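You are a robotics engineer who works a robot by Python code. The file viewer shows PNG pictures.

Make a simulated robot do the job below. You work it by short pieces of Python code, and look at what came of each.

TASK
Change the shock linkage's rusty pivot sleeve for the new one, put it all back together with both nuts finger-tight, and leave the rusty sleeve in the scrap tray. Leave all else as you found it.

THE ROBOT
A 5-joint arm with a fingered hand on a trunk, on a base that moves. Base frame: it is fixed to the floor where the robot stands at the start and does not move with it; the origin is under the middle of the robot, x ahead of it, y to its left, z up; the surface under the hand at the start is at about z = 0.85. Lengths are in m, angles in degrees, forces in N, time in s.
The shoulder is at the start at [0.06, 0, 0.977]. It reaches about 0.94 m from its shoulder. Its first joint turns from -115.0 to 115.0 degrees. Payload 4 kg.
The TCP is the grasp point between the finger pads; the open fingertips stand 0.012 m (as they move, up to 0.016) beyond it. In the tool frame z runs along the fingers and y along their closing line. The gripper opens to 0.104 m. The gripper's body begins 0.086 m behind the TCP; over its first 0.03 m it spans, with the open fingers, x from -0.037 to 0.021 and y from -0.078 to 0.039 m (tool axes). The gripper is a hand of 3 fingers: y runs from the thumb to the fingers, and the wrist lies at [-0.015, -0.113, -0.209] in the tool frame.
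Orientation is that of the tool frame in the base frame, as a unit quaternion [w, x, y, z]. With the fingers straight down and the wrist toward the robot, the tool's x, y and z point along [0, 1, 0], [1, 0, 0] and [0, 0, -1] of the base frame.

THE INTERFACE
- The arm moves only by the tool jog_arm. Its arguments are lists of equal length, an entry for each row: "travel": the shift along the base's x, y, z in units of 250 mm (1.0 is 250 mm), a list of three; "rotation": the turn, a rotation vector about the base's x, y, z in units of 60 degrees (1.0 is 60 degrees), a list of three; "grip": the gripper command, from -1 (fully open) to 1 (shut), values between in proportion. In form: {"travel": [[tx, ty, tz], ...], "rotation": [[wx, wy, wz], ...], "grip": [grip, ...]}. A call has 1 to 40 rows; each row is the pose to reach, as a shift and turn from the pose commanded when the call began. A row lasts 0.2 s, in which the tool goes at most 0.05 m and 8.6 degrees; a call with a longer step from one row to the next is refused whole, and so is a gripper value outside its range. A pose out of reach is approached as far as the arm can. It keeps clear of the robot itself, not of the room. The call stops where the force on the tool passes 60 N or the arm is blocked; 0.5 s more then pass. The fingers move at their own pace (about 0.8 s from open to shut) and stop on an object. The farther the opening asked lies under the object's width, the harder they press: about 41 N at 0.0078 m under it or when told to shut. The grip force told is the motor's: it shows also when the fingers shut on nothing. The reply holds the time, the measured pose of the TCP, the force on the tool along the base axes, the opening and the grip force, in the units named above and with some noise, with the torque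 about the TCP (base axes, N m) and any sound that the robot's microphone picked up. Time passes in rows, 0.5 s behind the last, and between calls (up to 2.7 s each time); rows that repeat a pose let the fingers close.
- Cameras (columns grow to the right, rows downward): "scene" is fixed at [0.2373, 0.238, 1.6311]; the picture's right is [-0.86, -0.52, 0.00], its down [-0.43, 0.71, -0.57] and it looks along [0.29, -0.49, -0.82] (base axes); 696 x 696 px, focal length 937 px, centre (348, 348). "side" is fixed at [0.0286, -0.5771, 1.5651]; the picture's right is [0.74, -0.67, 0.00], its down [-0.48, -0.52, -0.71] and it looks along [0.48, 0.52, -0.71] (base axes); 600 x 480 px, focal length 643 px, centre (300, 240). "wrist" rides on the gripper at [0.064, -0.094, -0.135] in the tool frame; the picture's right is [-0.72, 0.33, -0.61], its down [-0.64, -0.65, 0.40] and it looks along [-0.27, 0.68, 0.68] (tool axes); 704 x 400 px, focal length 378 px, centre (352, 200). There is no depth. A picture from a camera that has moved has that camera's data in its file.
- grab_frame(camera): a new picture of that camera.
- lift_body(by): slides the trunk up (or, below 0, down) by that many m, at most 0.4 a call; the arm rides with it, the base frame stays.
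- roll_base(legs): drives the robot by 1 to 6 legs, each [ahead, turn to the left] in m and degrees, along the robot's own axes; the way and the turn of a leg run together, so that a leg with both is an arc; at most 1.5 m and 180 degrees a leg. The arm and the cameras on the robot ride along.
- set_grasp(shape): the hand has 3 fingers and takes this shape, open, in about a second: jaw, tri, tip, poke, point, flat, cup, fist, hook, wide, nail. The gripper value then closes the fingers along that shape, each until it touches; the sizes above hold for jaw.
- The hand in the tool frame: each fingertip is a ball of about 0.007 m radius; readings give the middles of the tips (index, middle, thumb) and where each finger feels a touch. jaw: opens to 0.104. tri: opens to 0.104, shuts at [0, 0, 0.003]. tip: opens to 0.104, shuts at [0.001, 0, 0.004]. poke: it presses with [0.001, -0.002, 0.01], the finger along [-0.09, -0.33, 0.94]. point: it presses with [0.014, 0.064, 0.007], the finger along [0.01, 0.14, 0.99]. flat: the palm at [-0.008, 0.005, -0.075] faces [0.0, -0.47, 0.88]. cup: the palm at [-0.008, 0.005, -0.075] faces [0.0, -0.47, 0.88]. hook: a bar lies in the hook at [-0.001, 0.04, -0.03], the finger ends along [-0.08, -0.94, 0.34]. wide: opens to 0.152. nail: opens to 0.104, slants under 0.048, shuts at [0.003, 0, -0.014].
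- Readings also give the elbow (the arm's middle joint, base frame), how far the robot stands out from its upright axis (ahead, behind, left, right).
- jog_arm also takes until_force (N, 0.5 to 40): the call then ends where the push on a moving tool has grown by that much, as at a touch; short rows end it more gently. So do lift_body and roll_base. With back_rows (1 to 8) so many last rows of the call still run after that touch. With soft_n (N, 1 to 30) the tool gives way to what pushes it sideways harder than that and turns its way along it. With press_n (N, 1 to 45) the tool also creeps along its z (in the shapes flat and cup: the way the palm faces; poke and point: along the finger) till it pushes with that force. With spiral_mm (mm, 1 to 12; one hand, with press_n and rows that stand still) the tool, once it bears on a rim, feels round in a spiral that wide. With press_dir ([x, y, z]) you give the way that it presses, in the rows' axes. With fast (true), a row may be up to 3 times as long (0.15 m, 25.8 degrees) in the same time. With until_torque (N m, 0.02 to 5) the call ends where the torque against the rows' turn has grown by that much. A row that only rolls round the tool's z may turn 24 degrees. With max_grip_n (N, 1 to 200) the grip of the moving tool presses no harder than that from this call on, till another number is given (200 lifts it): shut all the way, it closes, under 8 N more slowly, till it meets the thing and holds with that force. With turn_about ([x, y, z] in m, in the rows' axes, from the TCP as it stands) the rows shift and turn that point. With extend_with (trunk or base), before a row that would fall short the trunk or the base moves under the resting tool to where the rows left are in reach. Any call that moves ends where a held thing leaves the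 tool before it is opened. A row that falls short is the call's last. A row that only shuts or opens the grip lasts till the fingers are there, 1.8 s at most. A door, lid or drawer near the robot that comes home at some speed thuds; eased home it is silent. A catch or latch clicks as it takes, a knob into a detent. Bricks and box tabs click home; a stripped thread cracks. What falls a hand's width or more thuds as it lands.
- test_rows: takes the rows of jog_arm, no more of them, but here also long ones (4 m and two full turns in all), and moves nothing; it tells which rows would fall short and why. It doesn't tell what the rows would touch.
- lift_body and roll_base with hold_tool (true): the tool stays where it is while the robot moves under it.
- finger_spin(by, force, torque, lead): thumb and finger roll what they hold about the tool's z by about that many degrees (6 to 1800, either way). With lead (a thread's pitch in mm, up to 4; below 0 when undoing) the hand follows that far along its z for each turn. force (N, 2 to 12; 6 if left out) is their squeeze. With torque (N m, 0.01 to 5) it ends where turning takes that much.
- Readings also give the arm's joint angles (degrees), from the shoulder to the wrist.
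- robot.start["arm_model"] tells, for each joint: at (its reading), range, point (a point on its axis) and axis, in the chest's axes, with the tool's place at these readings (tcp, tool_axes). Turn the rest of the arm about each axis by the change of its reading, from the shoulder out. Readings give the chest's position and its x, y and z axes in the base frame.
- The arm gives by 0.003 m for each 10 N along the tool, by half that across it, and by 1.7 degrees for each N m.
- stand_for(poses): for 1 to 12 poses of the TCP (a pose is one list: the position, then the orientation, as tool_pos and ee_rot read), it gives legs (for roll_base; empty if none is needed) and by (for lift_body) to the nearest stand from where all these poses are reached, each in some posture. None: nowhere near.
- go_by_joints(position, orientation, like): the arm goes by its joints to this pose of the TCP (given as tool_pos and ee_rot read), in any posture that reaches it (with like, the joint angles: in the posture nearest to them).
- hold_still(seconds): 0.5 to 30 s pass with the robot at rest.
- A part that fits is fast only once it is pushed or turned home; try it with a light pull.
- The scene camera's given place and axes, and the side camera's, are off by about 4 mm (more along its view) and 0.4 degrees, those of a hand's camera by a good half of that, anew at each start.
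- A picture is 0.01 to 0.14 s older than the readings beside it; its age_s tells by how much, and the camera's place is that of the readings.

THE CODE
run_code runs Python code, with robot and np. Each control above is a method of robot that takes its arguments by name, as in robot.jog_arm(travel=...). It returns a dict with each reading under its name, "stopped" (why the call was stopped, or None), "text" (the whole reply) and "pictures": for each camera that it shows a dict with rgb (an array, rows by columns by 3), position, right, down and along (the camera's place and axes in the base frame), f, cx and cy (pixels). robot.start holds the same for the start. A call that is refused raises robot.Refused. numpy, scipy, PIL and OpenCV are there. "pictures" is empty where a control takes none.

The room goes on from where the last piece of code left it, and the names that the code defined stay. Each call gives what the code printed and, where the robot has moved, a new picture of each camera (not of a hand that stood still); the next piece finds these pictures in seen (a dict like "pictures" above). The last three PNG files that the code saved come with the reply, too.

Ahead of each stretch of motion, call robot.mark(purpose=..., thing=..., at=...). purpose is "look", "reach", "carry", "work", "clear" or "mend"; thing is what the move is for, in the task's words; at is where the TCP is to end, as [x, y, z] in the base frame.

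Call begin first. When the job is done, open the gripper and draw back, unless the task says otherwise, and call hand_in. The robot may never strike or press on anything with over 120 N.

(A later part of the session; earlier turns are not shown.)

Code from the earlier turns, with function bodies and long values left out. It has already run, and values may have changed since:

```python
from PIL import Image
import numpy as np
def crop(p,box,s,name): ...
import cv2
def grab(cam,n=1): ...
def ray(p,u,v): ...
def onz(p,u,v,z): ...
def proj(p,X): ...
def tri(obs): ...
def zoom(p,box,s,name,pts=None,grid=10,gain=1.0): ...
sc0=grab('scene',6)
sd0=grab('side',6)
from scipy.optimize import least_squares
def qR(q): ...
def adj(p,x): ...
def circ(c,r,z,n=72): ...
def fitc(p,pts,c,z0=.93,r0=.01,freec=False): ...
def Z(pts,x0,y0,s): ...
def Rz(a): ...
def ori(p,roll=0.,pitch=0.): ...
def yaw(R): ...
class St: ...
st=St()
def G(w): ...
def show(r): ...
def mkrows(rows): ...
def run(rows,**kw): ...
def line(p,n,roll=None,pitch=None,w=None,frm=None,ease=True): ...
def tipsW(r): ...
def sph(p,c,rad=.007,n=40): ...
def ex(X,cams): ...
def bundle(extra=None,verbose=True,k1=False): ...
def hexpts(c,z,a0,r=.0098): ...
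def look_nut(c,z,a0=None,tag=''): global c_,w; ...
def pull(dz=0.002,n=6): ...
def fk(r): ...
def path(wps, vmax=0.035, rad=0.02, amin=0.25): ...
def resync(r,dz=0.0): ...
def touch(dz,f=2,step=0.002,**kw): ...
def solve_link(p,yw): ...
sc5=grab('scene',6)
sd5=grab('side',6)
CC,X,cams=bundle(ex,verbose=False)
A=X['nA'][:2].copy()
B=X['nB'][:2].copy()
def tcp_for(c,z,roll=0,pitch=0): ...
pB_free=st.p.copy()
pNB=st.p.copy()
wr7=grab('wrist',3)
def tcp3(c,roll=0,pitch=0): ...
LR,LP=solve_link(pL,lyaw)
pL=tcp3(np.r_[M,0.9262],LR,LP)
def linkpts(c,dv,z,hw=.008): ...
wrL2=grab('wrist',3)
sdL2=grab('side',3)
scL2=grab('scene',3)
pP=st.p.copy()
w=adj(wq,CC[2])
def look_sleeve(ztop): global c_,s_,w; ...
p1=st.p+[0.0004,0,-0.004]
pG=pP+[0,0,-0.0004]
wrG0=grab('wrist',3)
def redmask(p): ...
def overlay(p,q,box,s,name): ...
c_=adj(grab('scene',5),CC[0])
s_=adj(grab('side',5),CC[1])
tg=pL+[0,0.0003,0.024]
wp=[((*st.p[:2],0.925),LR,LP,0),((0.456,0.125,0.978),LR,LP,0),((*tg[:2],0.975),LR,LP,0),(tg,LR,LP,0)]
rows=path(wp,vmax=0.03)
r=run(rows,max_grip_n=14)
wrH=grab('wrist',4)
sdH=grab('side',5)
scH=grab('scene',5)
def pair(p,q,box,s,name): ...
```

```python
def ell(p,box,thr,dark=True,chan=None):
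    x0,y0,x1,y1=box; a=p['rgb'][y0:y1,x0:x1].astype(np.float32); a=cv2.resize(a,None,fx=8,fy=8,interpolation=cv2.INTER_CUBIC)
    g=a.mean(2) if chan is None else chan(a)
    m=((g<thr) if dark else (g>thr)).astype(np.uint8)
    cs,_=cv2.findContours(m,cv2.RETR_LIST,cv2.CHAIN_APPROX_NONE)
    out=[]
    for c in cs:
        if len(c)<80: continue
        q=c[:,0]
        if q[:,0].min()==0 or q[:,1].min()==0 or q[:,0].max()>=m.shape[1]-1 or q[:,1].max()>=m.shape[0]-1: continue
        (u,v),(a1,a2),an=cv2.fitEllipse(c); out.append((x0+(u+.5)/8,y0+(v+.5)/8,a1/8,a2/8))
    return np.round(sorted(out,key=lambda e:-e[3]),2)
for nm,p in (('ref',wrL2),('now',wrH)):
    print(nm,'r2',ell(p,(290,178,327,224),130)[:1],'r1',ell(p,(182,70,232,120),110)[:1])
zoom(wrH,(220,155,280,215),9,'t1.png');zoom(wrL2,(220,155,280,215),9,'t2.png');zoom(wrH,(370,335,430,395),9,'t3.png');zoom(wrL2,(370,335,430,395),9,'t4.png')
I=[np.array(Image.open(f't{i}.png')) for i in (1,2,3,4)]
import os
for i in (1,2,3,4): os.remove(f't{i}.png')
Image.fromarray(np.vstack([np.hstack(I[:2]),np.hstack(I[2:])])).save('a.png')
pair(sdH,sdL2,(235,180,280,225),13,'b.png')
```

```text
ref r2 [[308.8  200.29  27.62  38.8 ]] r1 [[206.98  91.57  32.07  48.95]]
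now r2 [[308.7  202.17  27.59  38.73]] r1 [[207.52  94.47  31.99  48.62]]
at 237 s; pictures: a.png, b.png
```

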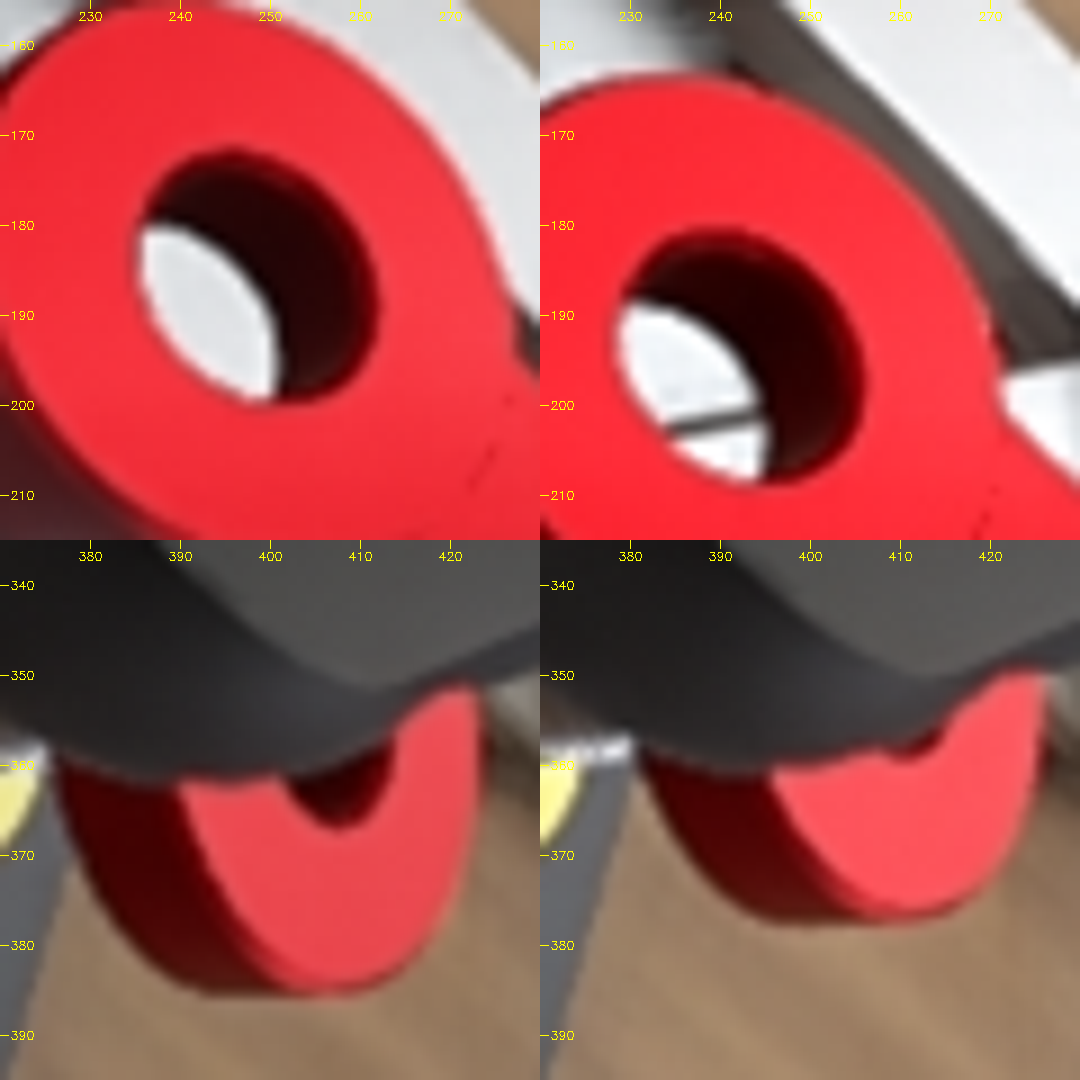

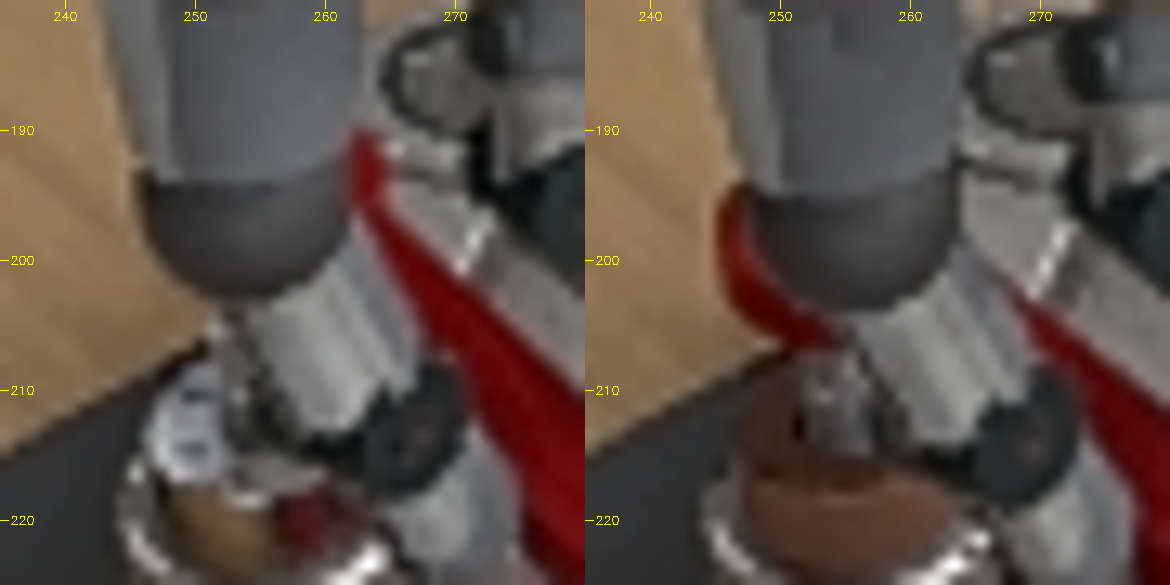

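```python
def fixcam(p,feats):
    q0=adj(p,CC[2]); sw=np.array([.0007]*3+[.003]*3)
    f=lambda e: np.r_[e/sw,np.concatenate([(proj(adj(q0,e),P)-uv)/.3 for P,uv in feats])]
    s=least_squares(f,np.zeros(6),x_scale=.001); print('  cam fix',np.round(s.x*1000,1),round(s.cost,1)); return adj(q0,s.x)
wRef=fixcam(wrL2,[(X['r1'],(206.98,91.57)),(X['r2'],(308.8,200.29))])
wNow=fixcam(wrH,[(X['r1'],(207.52,94.47)),(X['r2'],(308.7,202.17))])
scC=adj(sc0,CC[0]); sdC=adj(sd0,CC[1])
def holes(wc,aw,asc,bw,bsd):
    a,ra=tri([(wc,*aw),(scC,*asc)]); b,rb=tri([(wc,*bw),(sdC,*bsd)])
    print('A',a,(a[:2]-A)*1000,ra,'B',b,(b[:2]-B)*1000,rb,'len',np.linalg.norm(a-b)); return a,b
a0,b0=holes(wRef,(242.2,194.6),(267.5,500),(408.4,347.7),(304.9,236.3))
a1,b1=holes(wNow,(248.6,185.8),(262.7,498.2),(405.7,355.0),(301.1,236.2))
print((a1-a0)*1000,(b1-b0)*1000)
```

```text
cam fix [-0.3  0.6 -0.  -2.9 -1.4  0.2] 1.2
  cam fix [-0.3  0.6 -0.9 -2.6 -2.3  0.4] 2.8
A [ 0.4573 -0.0046  0.9536] [-0.1815 -0.8142] [array([-0., -0.]), array([ 0., -0.])] B [ 0.4547 -0.116   0.9538] [-0.2465 -1.7913] [array([ 0.4, -0.6]), array([-0.2,  0.2])] len 0.11143807209000225
A [ 0.46   -0.0026  0.958 ] [2.572  1.2456] [array([-0.5, -0.1]), array([ 0. , -0.2])] B [ 0.4501 -0.1134  0.9552] [-4.8192  0.8164] [array([ 0.3, -0.4]), array([-0.1,  0.1])] len 0.11133719489124348
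[2.7535 2.0599 4.3597] [-4.5727  2.6077  1.4244]
at 237 s; pictures: none, as the robot has not moved
```

```python
def plan_link(a,b,zmid):
    at=st.R.T@(a-st.p); bt=st.R.T@(b-st.p); nt=st.R.T@np.cross((a-b)/np.linalg.norm(a-b),[0,0,1.])
    def f(x):
        R=ori(x[:3],x[3],x[4]); aa=x[:3]+R@at; bb=x[:3]+R@bt
        return np.r_[(aa[:2]-A)*1e3,(bb[:2]-B)*1e3,((aa[2]+bb[2])/2-zmid)*1e3,(R@nt)[2]*100]
    s=least_squares(f,np.r_[st.p,st.roll,st.pitch],x_scale=[.001]*3+[1,1]); x=s.x; R=ori(x[:3],x[3],x[4])
    print(x,s.fun,'A z',(x[:3]+R@at)[2],'B z',(x[:3]+R@bt)[2]); return x
bias=np.array([0,0.0005,0])
x=plan_link(a1+bias,b1+bias,0.9525)
robot.mark(purpose='carry',thing='top link',at=[float(x[0]),float(x[1]),0.929])
r=run(line(x[:3],3,roll=x[3],pitch=x[4]),max_grip_n=14)
wrH=grab('wrist',4); sdH=grab('side',5); scH=grab('scene',5)
print('r2',ell(wrH,(280,170,345,240),130)[:1],'r1',ell(wrH,(170,60,250,140),110)[:1])
zoom(wrH,(170,140,450,400),4,'a.png',grid=20)
zoom(sdH,(280,215,330,275),12,'b.png',pts=proj(sdC,circ(B,.0055,.9535,24)),gain=1.2)
zoom(scH,(240,475,300,545),10,'c.png',pts=proj(scC,circ(A,.0055,.9515,24)),gain=1.2)
```

```text
[  0.458   -0.0603   0.9495 -14.9721  -0.7662] [ 0.0026  0.4225 -0.0029 -0.4244 -0.      0.0018] A z 0.9511904385482973 B z 0.9538095614516883
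t 237.9 stop None pos [0.4585, -0.0596, 0.9502] yaw 2.51 z [ 0.005 -0.156 -0.988] F [-1.1, -0.3, -0.6] T [-0.01, 0.04, 0.0] open 0.0133 gf 13.8
  tips [[0.0013, 0.0114, 0.0042], [-0.0093, -0.0018, -0.0582], [0.0008, -0.0134, 0.0035]] j [9.4, -11.5, 0.0, 133.7, 0.0, 20.1, -14.9] chest [-0.0001, 0.0002, 0.9755]
  | touch: [[0.0009, 0.0077, 0.0037], -, [0.0004, -0.0085, 0.0025]]
  | joints allow a turn about the tool's z of: [0.0, 0.0]
r2 [[313.49 200.25  27.18  39.36]] r1 [[220.11  83.46  31.36  48.94]]
at 238 s; pictures: scene, wrist, side, a.png, b.png, c.png
```

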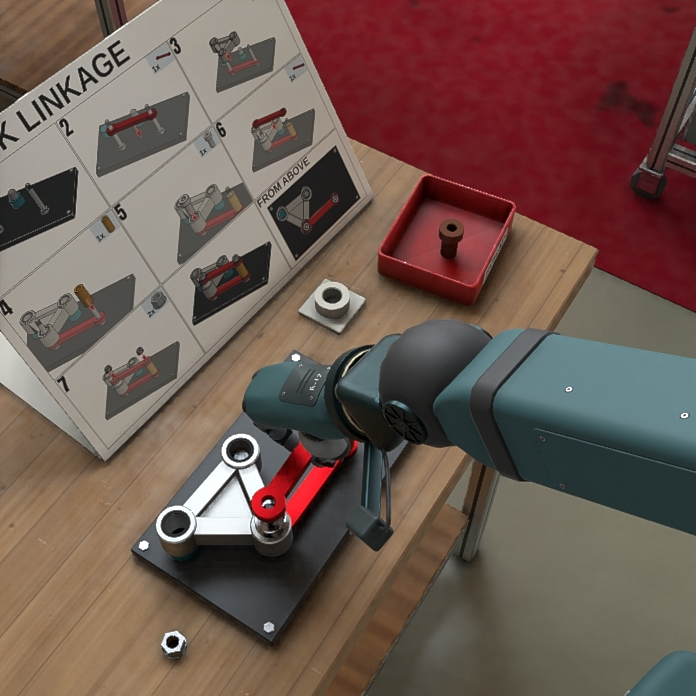

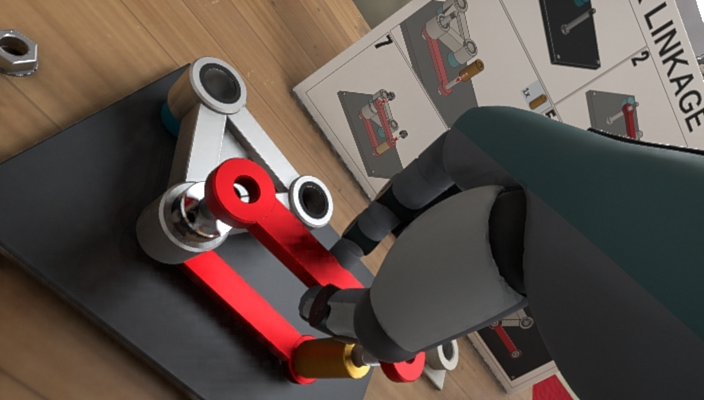

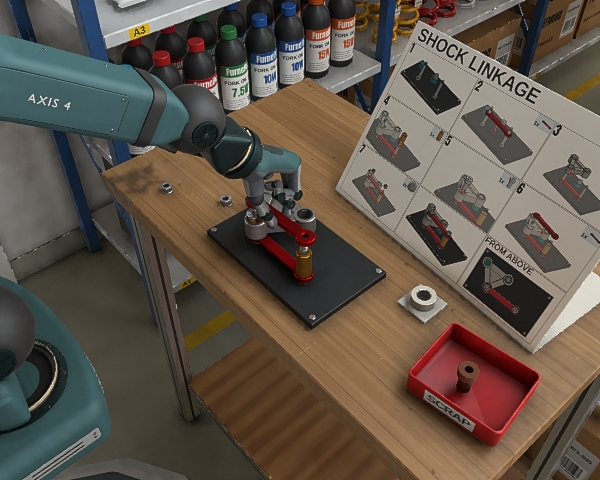

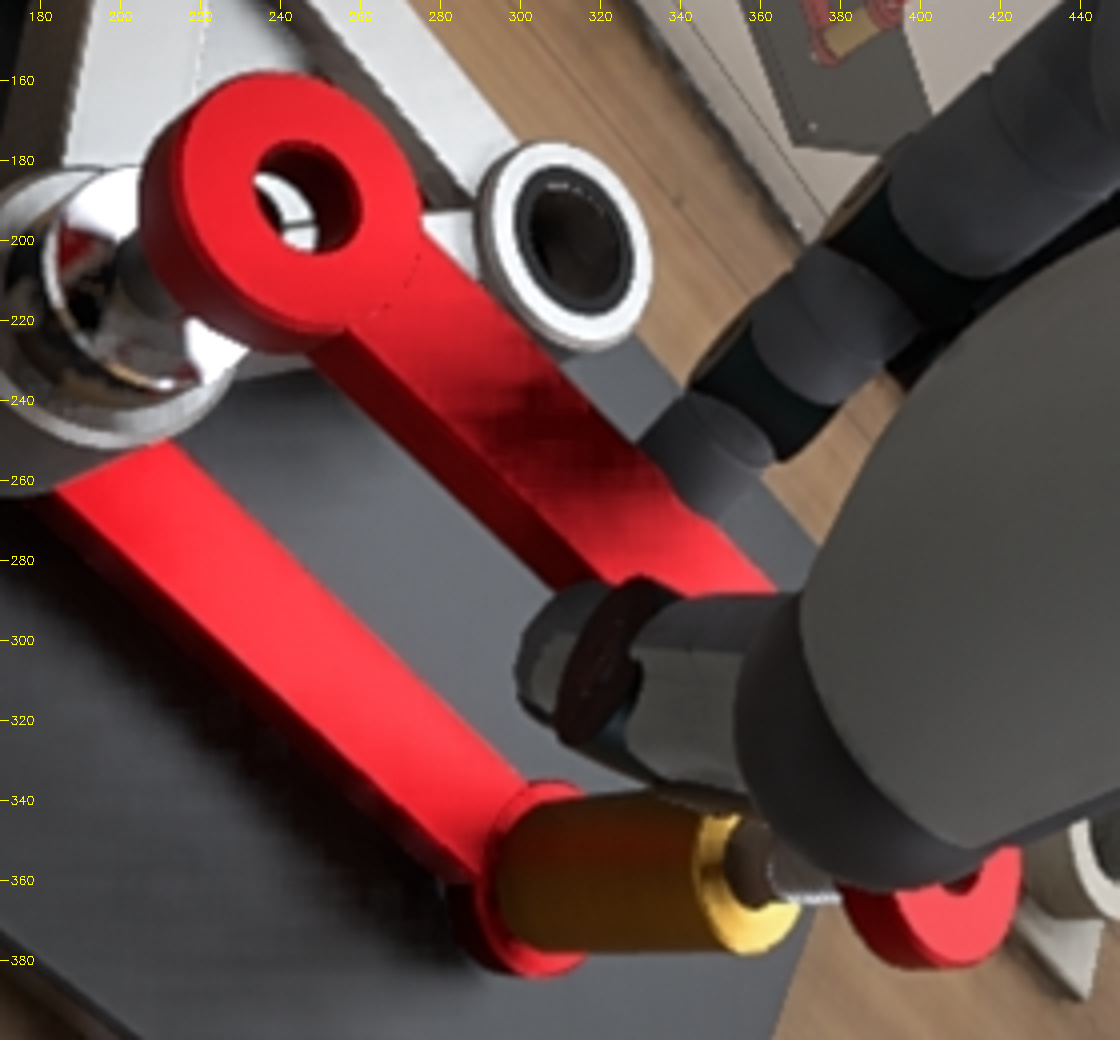

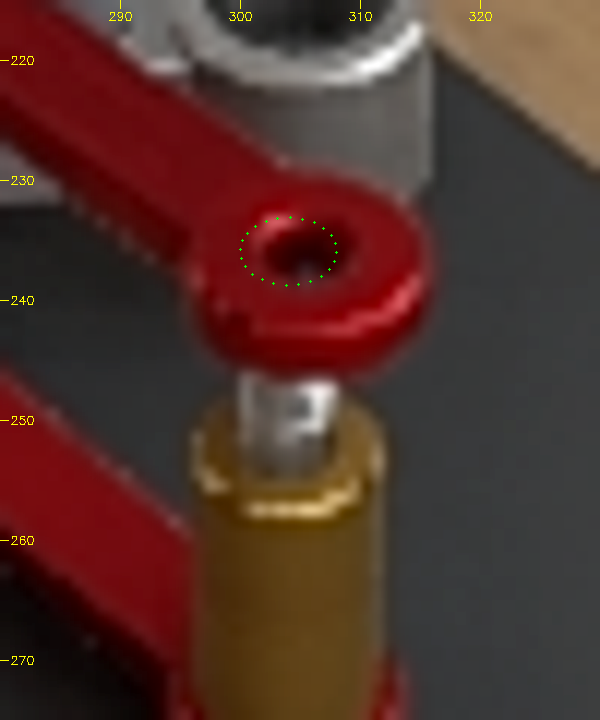

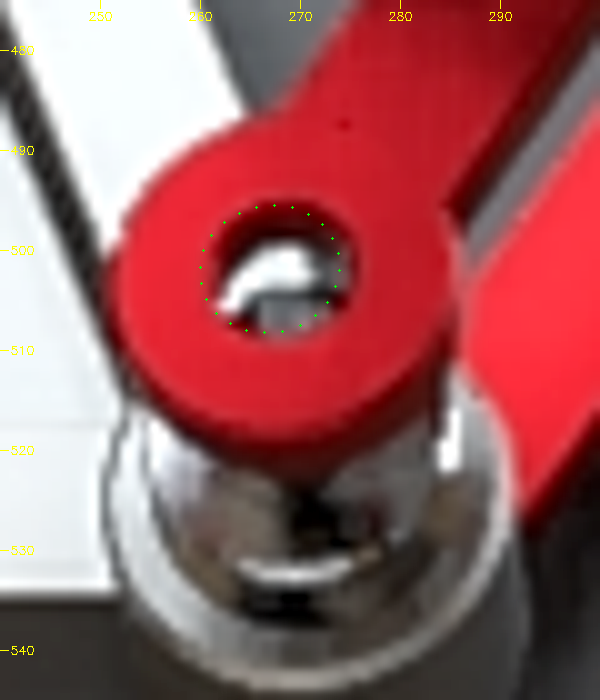

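```python
wNow=fixcam(wrH,[(X['r1'],(220.11,83.46)),(X['r2'],(313.49,200.25))])
a2,b2=holes(wNow,(246.6,189.0),(268.4,501.7),(407.5,351.6),(305.7,235.8))
x=plan_link(a2+bias,b2+bias,0.950)
print(st.p,st.roll)
```

```text
cam fix [ 0.4  0.2 -0.8 -1.7  0.   5.1] 4.5
A [ 0.4569 -0.005   0.9502] [-0.5312 -1.1398] [array([0.1, 0. ]), array([-0.,  0.])] B [ 0.4568 -0.1157  0.9536] [ 1.8315 -1.4781] [array([-0.,  0.]), array([ 0., -0.])] len 0.11082002289268308
[  0.4573  -0.0595   0.9476 -13.4777  -0.6268] [ 0.0022  0.1743 -0.0023 -0.1748 -0.      0.0004] A z 0.9492072510892084 B z 0.9507927489107909
[ 0.458  -0.0603  0.9495] -14.972068987287201
at 238 s; pictures: none, as the robot has not moved
```

```python
ro,pi=-13.7,-0.65
p1=np.array([0.4574,-0.0594,0.9478])
robot.mark(purpose='carry',thing='top link',at=[0.4574,-0.0594,0.9276])
rows=[(p1+[0,0,0.0008],ro,pi,0),(p1,ro,pi,0)]+[((p1[0],p1[1],z),ro,pi,0) for z in np.arange(0.9455,0.9225,-.0025)]
r=run(rows,until_force=5,max_grip_n=14)
if r['stopped']: resync(r)
wrH=grab('wrist',4); sdH=grab('side',5); scH=grab('scene',5)
zoom(wrH,(170,140,450,400),4,'a.png',grid=20)
pair(sdH,sd5,(285,225,325,290),12,'b.png')
pair(scH,sc5,(240,480,300,550),10,'c.png')
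```

```text
t 240.9 stop stopped in row 12: the force on the tool changed by as much as was asked; the commanded pose now lies on the row's line, as far along as the tool got pos [0.4569, -0.06, 0.9288] yaw 1.39 z [ 0.005 -0.144 -0.99 ] F [0.0, -0.1, 2.9] T [-0.01, -0.03, -0.06] open 0.014 gf 13.5
  tips [[0.0008, 0.011, 0.004], [-0.0093, -0.0018, -0.0582], [0.0013, -0.0143, 0.0024]] j [9.4, -9.6, 0.0, 135.9, 0.0, 16.0, -13.7] chest [-0.0002, 0.0002, 0.9755]
  | touch: [[0.0014, 0.0065, 0.0034], -, [0.0006, -0.0105, 0.0022]]
  | joints allow a turn about the tool's z of: [0.0, 0.0]
  | stopped in row 12: the force on the tool changed by as much as was asked; the commanded pose now lies on the row's line, as far along as the tool got
  resync [ 0.4575 -0.0594  0.9281]
at 241 s; pictures: scene, wrist, side, a.png, b.png, c.png
```

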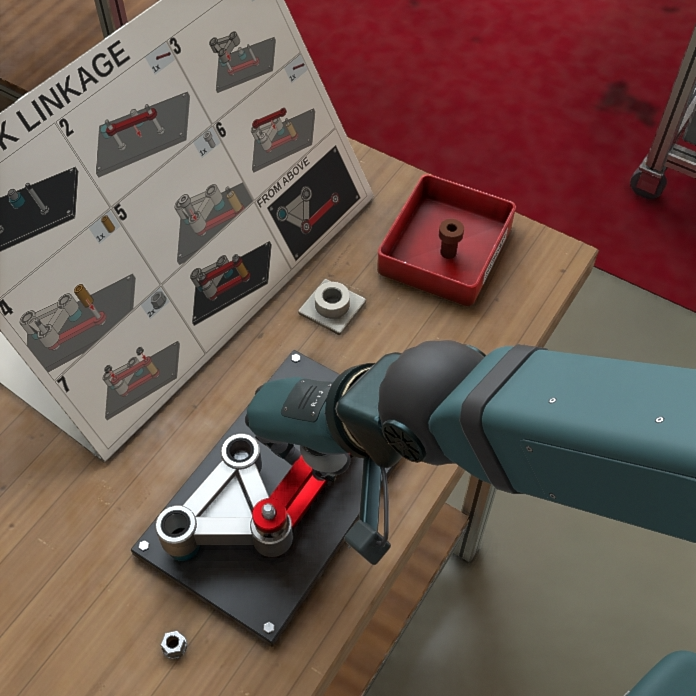

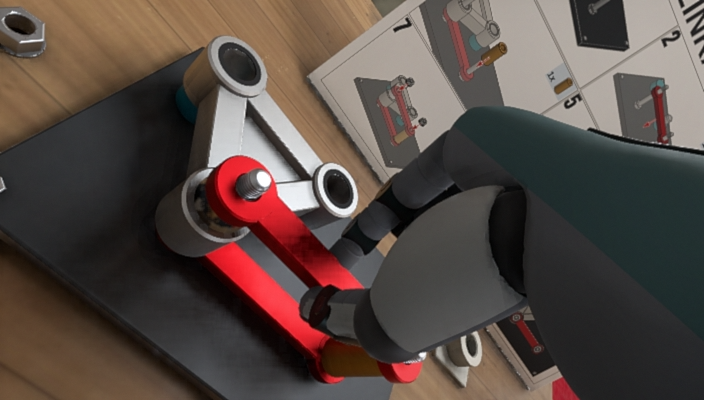

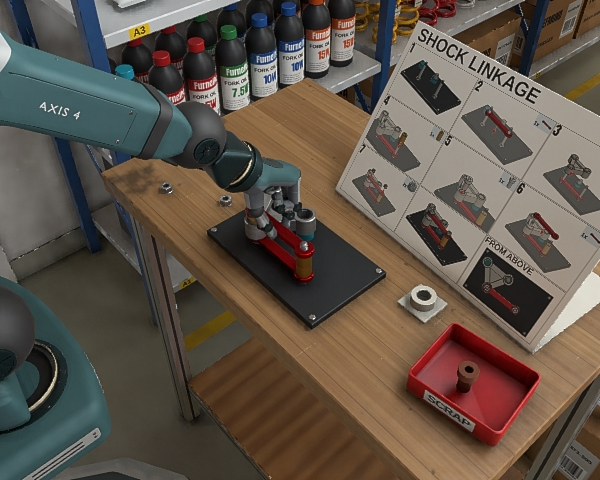

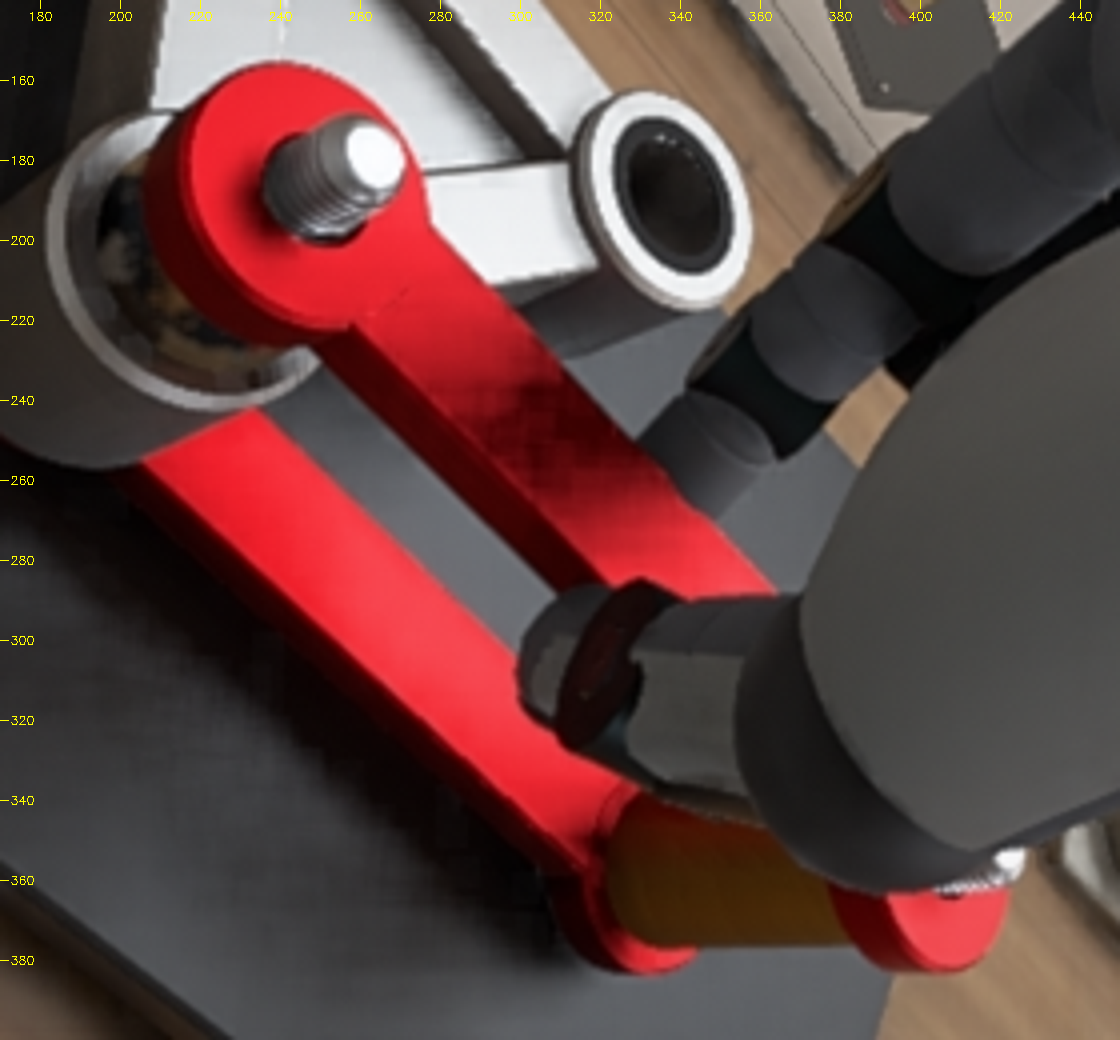

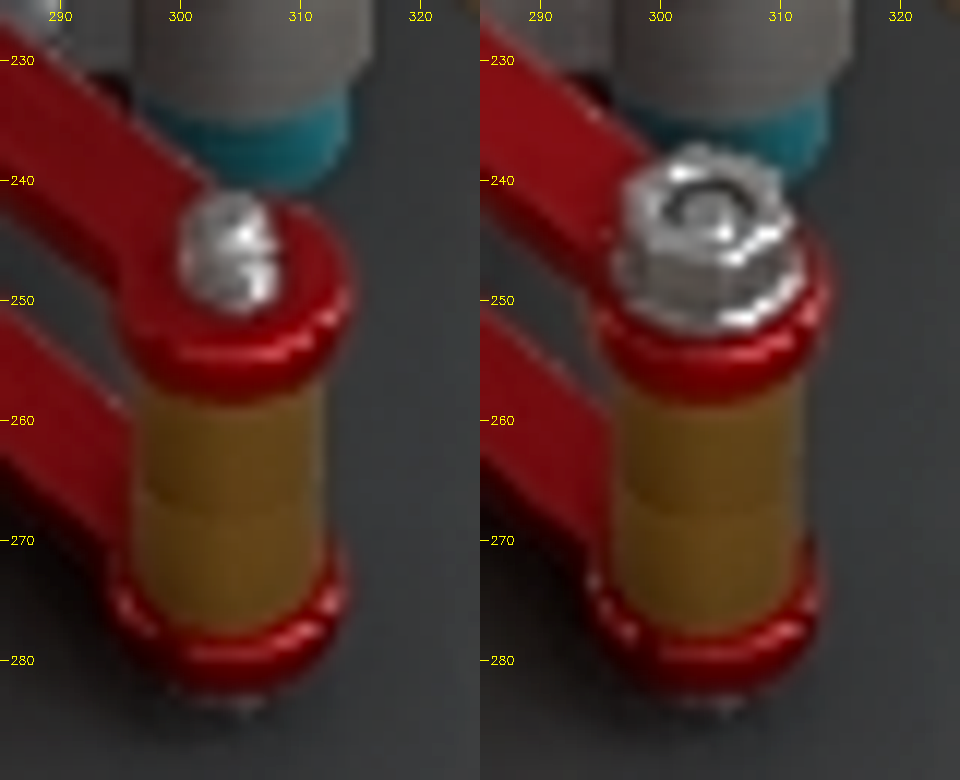

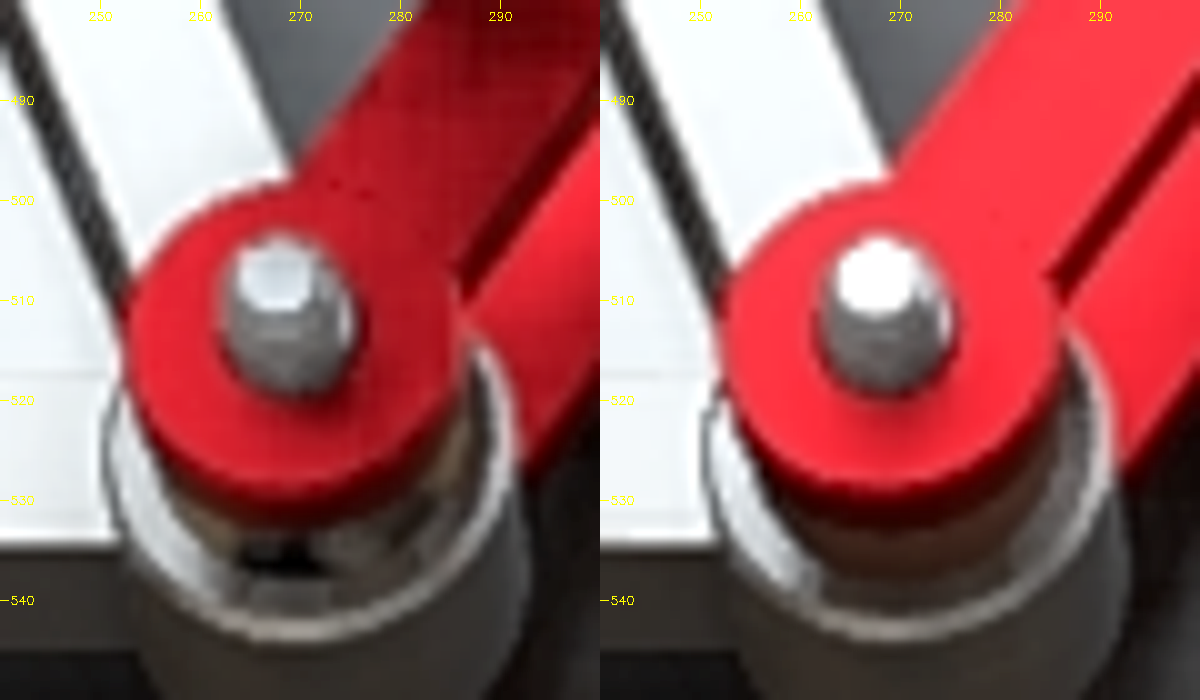

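```python
pG=np.r_[pNB[:2],0.8628]
robot.mark(purpose='clear',thing='top link',at=[*st.p[:2].tolist(),0.96])
r=run([(st.p,st.roll,st.pitch,0.032)])
robot.mark(purpose='reach',thing='right nut',at=pG.tolist())
wp=[((*st.p[:2],0.975),st.roll,st.pitch,.032),((0.472,0.06,0.968),-3,0,.032),((*pG[:2],0.92),0,0,.032),(pG,0,0,.032)]
rows=path(wp); print(len(rows),robot.test_rows(**mkrows(rows))['text'])
r=run(rows); print(st.p,fk(r)[0])
wq=grab('wrist',3)
pair(wq,wr7,(285,225,375,345),6,'a.png')
```

```text
t 242.4 stop None pos [0.457, -0.06, 0.9283] yaw 1.45 z [ 0.002 -0.147 -0.989] F [-0.6, 0.4, -0.9] T [0.05, 0.0, -0.02] open 0.0341 gf 0.1
  tips [[0.0002, 0.0236, 0.0042], [-0.0092, -0.0033, -0.0484], [0.0004, -0.0258, 0.003]] j [9.4, -9.6, 0.0, 136.0, 0.0, 15.9, -13.7] chest [-0.0001, 0.0002, 0.9755]
  | mean force: [-0.23, 0.41, 0.59]
  | joints allow a turn about the tool's z of: [0.0, 0.0]
16 every row is in reach
fingertips at the last pose, as now bent (base frame): [[0.506, 0.111, 0.859], [0.482, 0.097, 0.912], [0.459, 0.101, 0.86]]
t 246.0 stop None pos [0.4842, 0.1061, 0.8627] yaw 12.02 z [-0.003 -0.    -1.   ] F [0.5, -0.2, 0.6] T [-0.05, -0.03, 0.02] open 0.0342 gf 0.1
  tips [[0.0002, 0.0236, 0.0042], [-0.0084, -0.0028, -0.0479], [0.0004, -0.0258, 0.003]] j [-12.1, 4.0, 0.0, 134.5, 0.0, 4.7, 0.1] chest [-0.0001, 0.0002, 0.9755]
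  | touch: [[0.0037, 0.0254, 0.0113], -, -]
  | joints allow a turn about the tool's z of: [0.0, 0.0]
[0.4834 0.1065 0.8628] [0.4838 0.1065 0.8611]
at 246 s; pictures: scene, wrist, side, a.png
```

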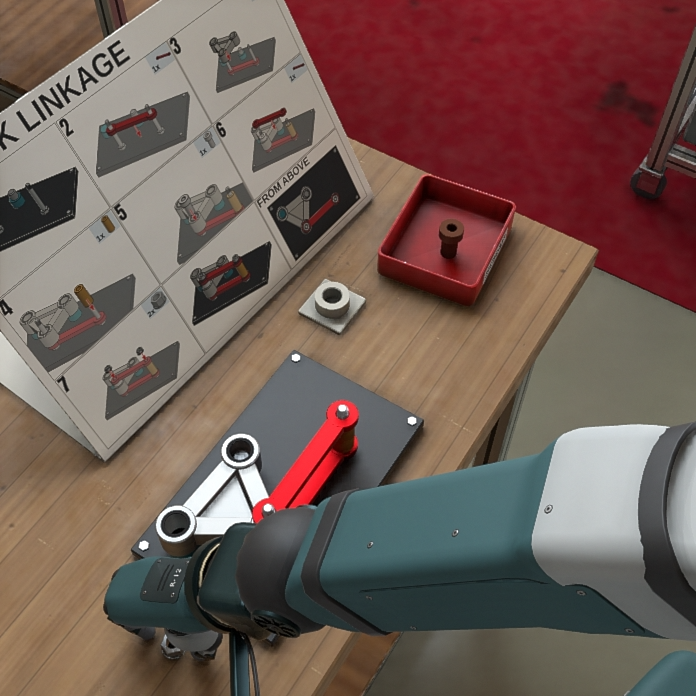

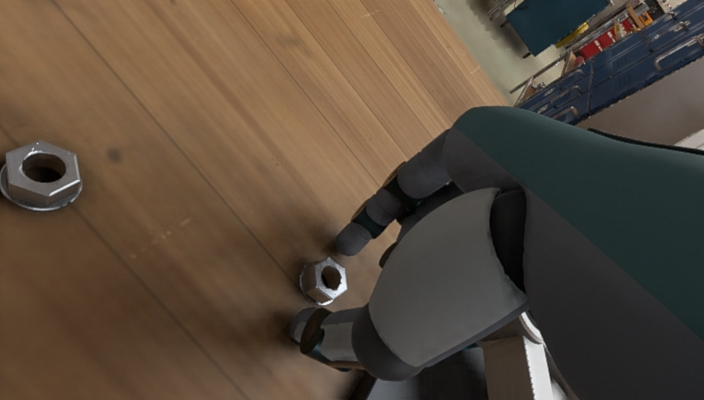

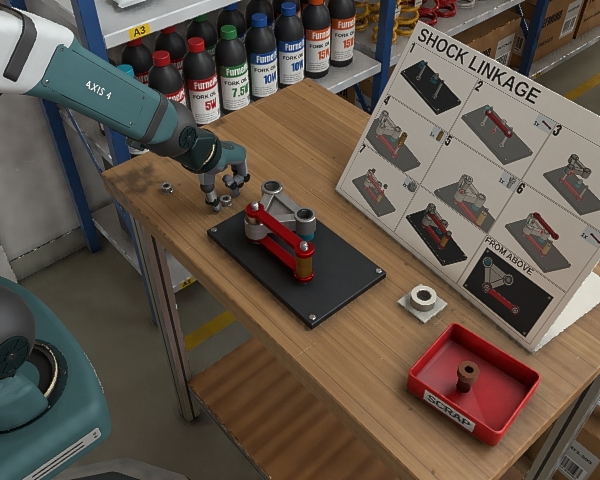

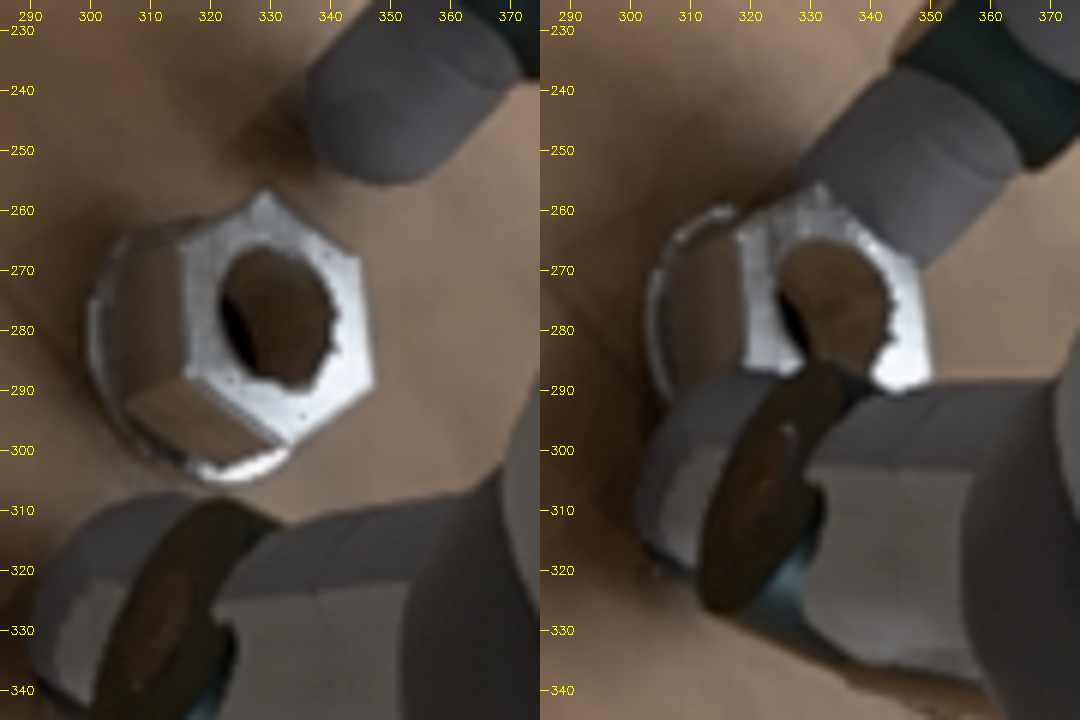

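```python
p=st.p+st.R@np.array([0.0007,-0.0014,-0.0002])
robot.mark(purpose='reach',thing='right nut',at=p.tolist())
r=run([(p,0,0,0.032),(p,0,0,0.)],max_grip_n=7)
wrB1=grab('wrist',3)
tg=np.r_[pB_free[:2]+[0.0003,0.0004],0.9555]
robot.mark(purpose='carry',thing='right nut',at=[*tg[:2].tolist(),0.947])
wp=[((*st.p[:2],0.925),0,0,0),((0.468,0.05,0.978),0,0,0),((*tg[:2],0.978),0,0,0),(tg,0,0,0)]
rows=path(wp); print(len(rows),robot.test_rows(**mkrows(rows))['text'])
r=run(rows,max_grip_n=7); print(st.p,fk(r)[0])
def look3(c,ztop):
    global w,c_,s_,wq
    wq=grab('wrist',4); w=adj(wq,CC[2]); c_=adj(grab('scene',5),CC[0]); s_=adj(grab('side',5),CC[1])
    P=np.r_[circ(c,.0054,ztop,24),circ(c,.0105,ztop-.0113,36),circ(c,.0135,.930,48)]
    zoom(w,(270,235,370,335),9,'a.png',pts=proj(w,P),gain=1.3)
    u,v=np.round(proj(c_,np.r_[c[:2],.94])/10)*10
    zoom(c_,(u-30,v-35,u+30,v+30),13,'b.png',pts=proj(c_,P),gain=1.2)
    u,v=np.round(proj(s_,np.r_[c[:2],.94])/5)*5
    zoom(s_,(u-25,v-25,u+25,v+20),17,'c.png',pts=proj(s_,P),gain=1.2)
look3(B,st.p[2]-.0005)
```

```text
t 247.8 stop None pos [0.4822, 0.1071, 0.8627] yaw 12.34 z [-0.001 -0.002 -1.   ] F [-0.5, 0.8, 1.1] T [-0.01, -0.03, -0.01] open 0.0131 gf 6.8
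  tips [[0.0007, 0.0116, 0.0049], [-0.0085, -0.0029, -0.0526], [-0.0003, -0.0156, 0.0017]] j [-12.2, 3.8, 0.0, 134.7, 0.0, 4.6, -0.1] chest [-0.0002, 0.0002, 0.9755]
  | touch: [[0.0008, 0.0075, 0.0047], -, [-0.0003, -0.01, 0.0031]]
  | joints allow a turn about the tool's z of: [0.0, 0.0]
17 every row is in reach
fingertips at the last pose, as now bent (base frame): [[0.466, -0.117, 0.951], [0.45, -0.121, 1.007], [0.44, -0.11, 0.953]]
t 251.6 stop None pos [0.4545, -0.117, 0.955] yaw -18.14 z [-0.005 -0.004 -1.   ] F [0.2, -0.3, -0.4] T [-0.01, 0.0, -0.01] open 0.0114 gf 7.2
  tips [[0.0007, 0.0116, 0.0049], [-0.008, -0.0029, -0.058], [0.0003, -0.0161, 0.0026]] j [18.4, -10.3, 0.0, 131.6, 0.0, 21.9, -0.4] chest [-0.0, 0.0001, 0.9755]
  | touch: [[0.0006, 0.0069, 0.0038], -, [0.0, -0.0089, 0.0031]]
  | joints allow a turn about the tool's z of: [0.0, 0.0]
[ 0.455  -0.1149  0.9555] [ 0.4549 -0.1155  0.9541]
at 252 s; pictures: scene, wrist, side, a.png, b.png, c.png
```

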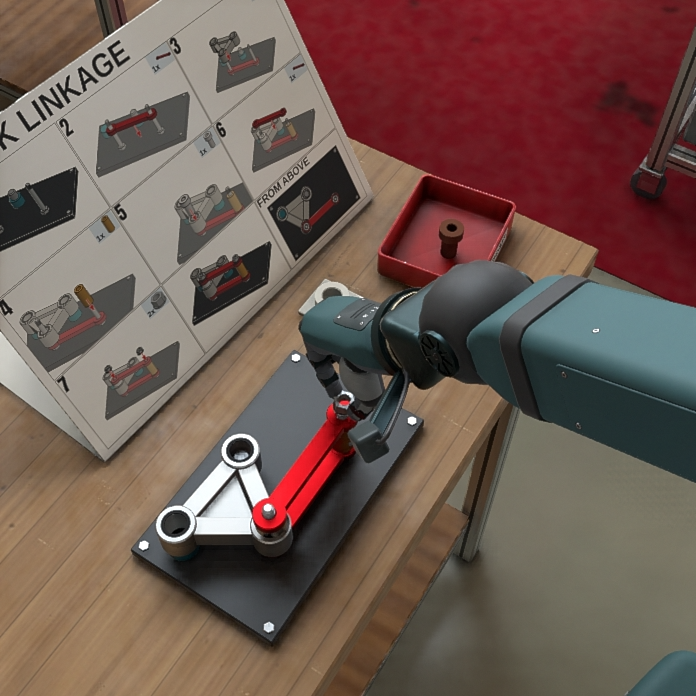

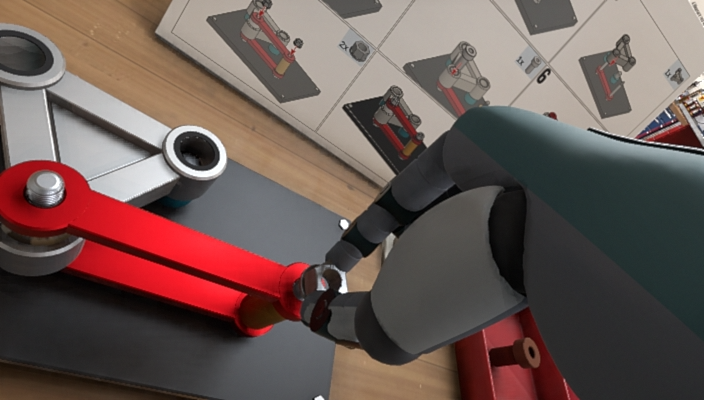

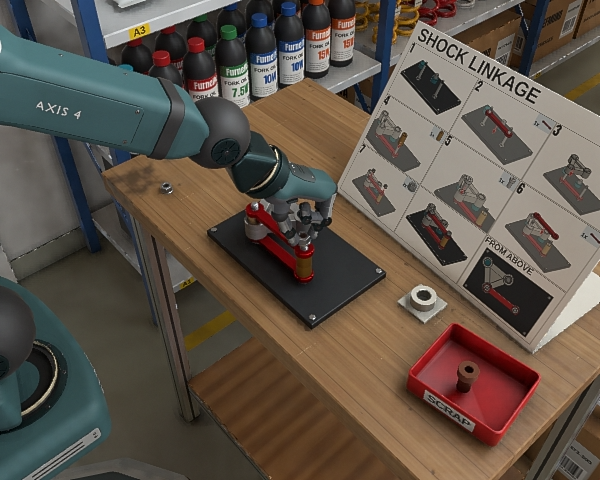

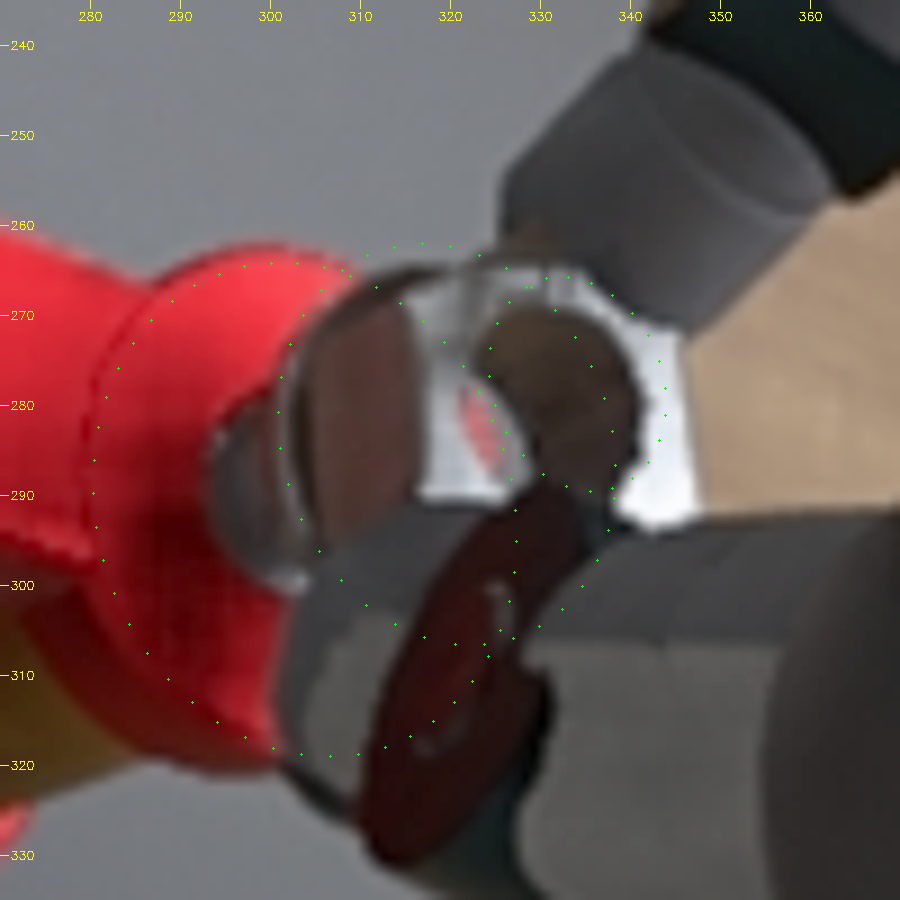

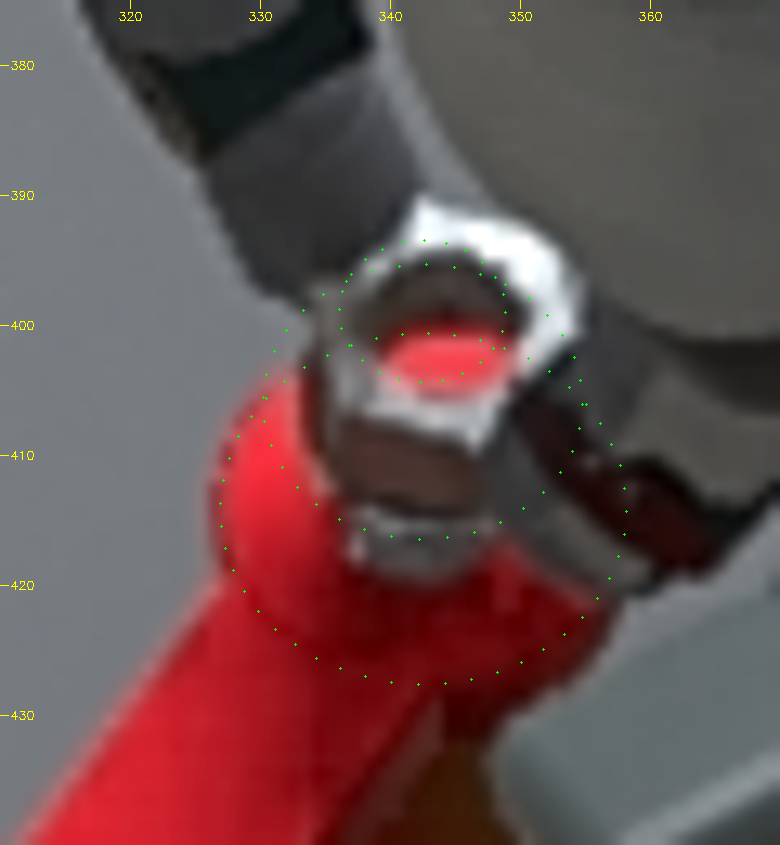

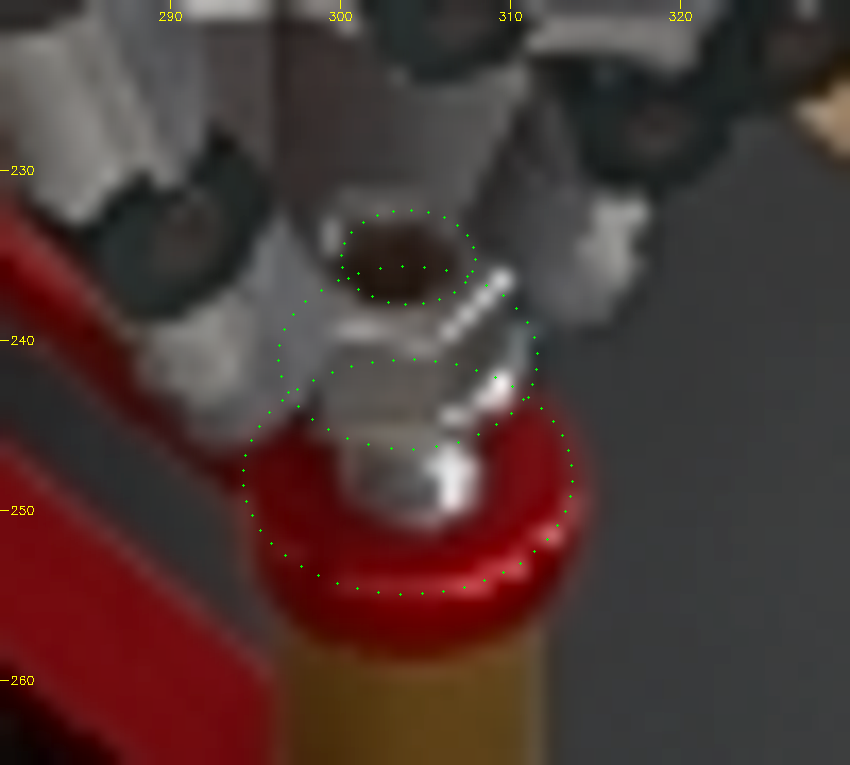

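```python
n1,res=tri([(scC,344.1,399.6),(sdC,303.6,235.4)]); n2,res2=tri([(scC,344.1,399.6),(sdC,303.6,235.4),(w,331.6+.5,280.3+1.2)])
print(n1,(n1[:2]-B)*1000,res,n2,(n2[:2]-B)*1000,res2)
dlt=B-(n1[:2]+n2[:2])/2; print(dlt)
p1=np.r_[st.p[:2]+dlt,st.p[2]-0.001]
rows=[(p1,0,0,0)]+[((p1[0],p1[1],z),0,0,0) for z in np.arange(p1[2]-.0015,0.9425,-.0015)]
r=run(rows,until_force=2.5,max_grip_n=7)
if r['stopped']: resync(r)
look3(B,.9472)
```

```text
[ 0.4537 -0.1144  0.9551] [-1.2626 -0.1957] [array([-0.2, -0.3]), array([-0.2,  0.1])] [ 0.4536 -0.1142  0.9546] [-1.3477  0.0242] [array([-0.3,  0.2]), array([-0.3,  0.3]), array([ 1.3, -1. ])]
[0.0013 0.0001]
t 253.5 stop stopped in row 7: the force on the tool changed by as much as was asked; the commanded pose now lies on the row's line, as far along as the tool got pos [0.4556, -0.1142, 0.9476] yaw -17.98 z [-0.004 -0.001 -1.   ] F [0.9, -1.2, -1.4] T [0.02, 0.02, -0.01] open 0.0114 gf 6.5
  tips [[-0.0001, 0.0122, 0.0055], [-0.008, -0.0029, -0.058], [0.0003, -0.0161, 0.0026]] j [18.2, -9.5, 0.0, 132.1, 0.0, 20.6, -0.2] chest [-0.0, 0.0001, 0.9755]
  | touch: [[0.0004, 0.0073, 0.0054], -, [0.0, -0.0097, 0.0028]]
  | joints allow a turn about the tool's z of: [0.0, 0.0]
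  | stopped in row 7: the force on the tool changed by as much as was asked; the commanded pose now lies on the row's line, as far along as the tool got
  resync [ 0.4562 -0.1142  0.9477]
at 253 s; pictures: scene, wrist, side, a.png, b.png, c.png
```

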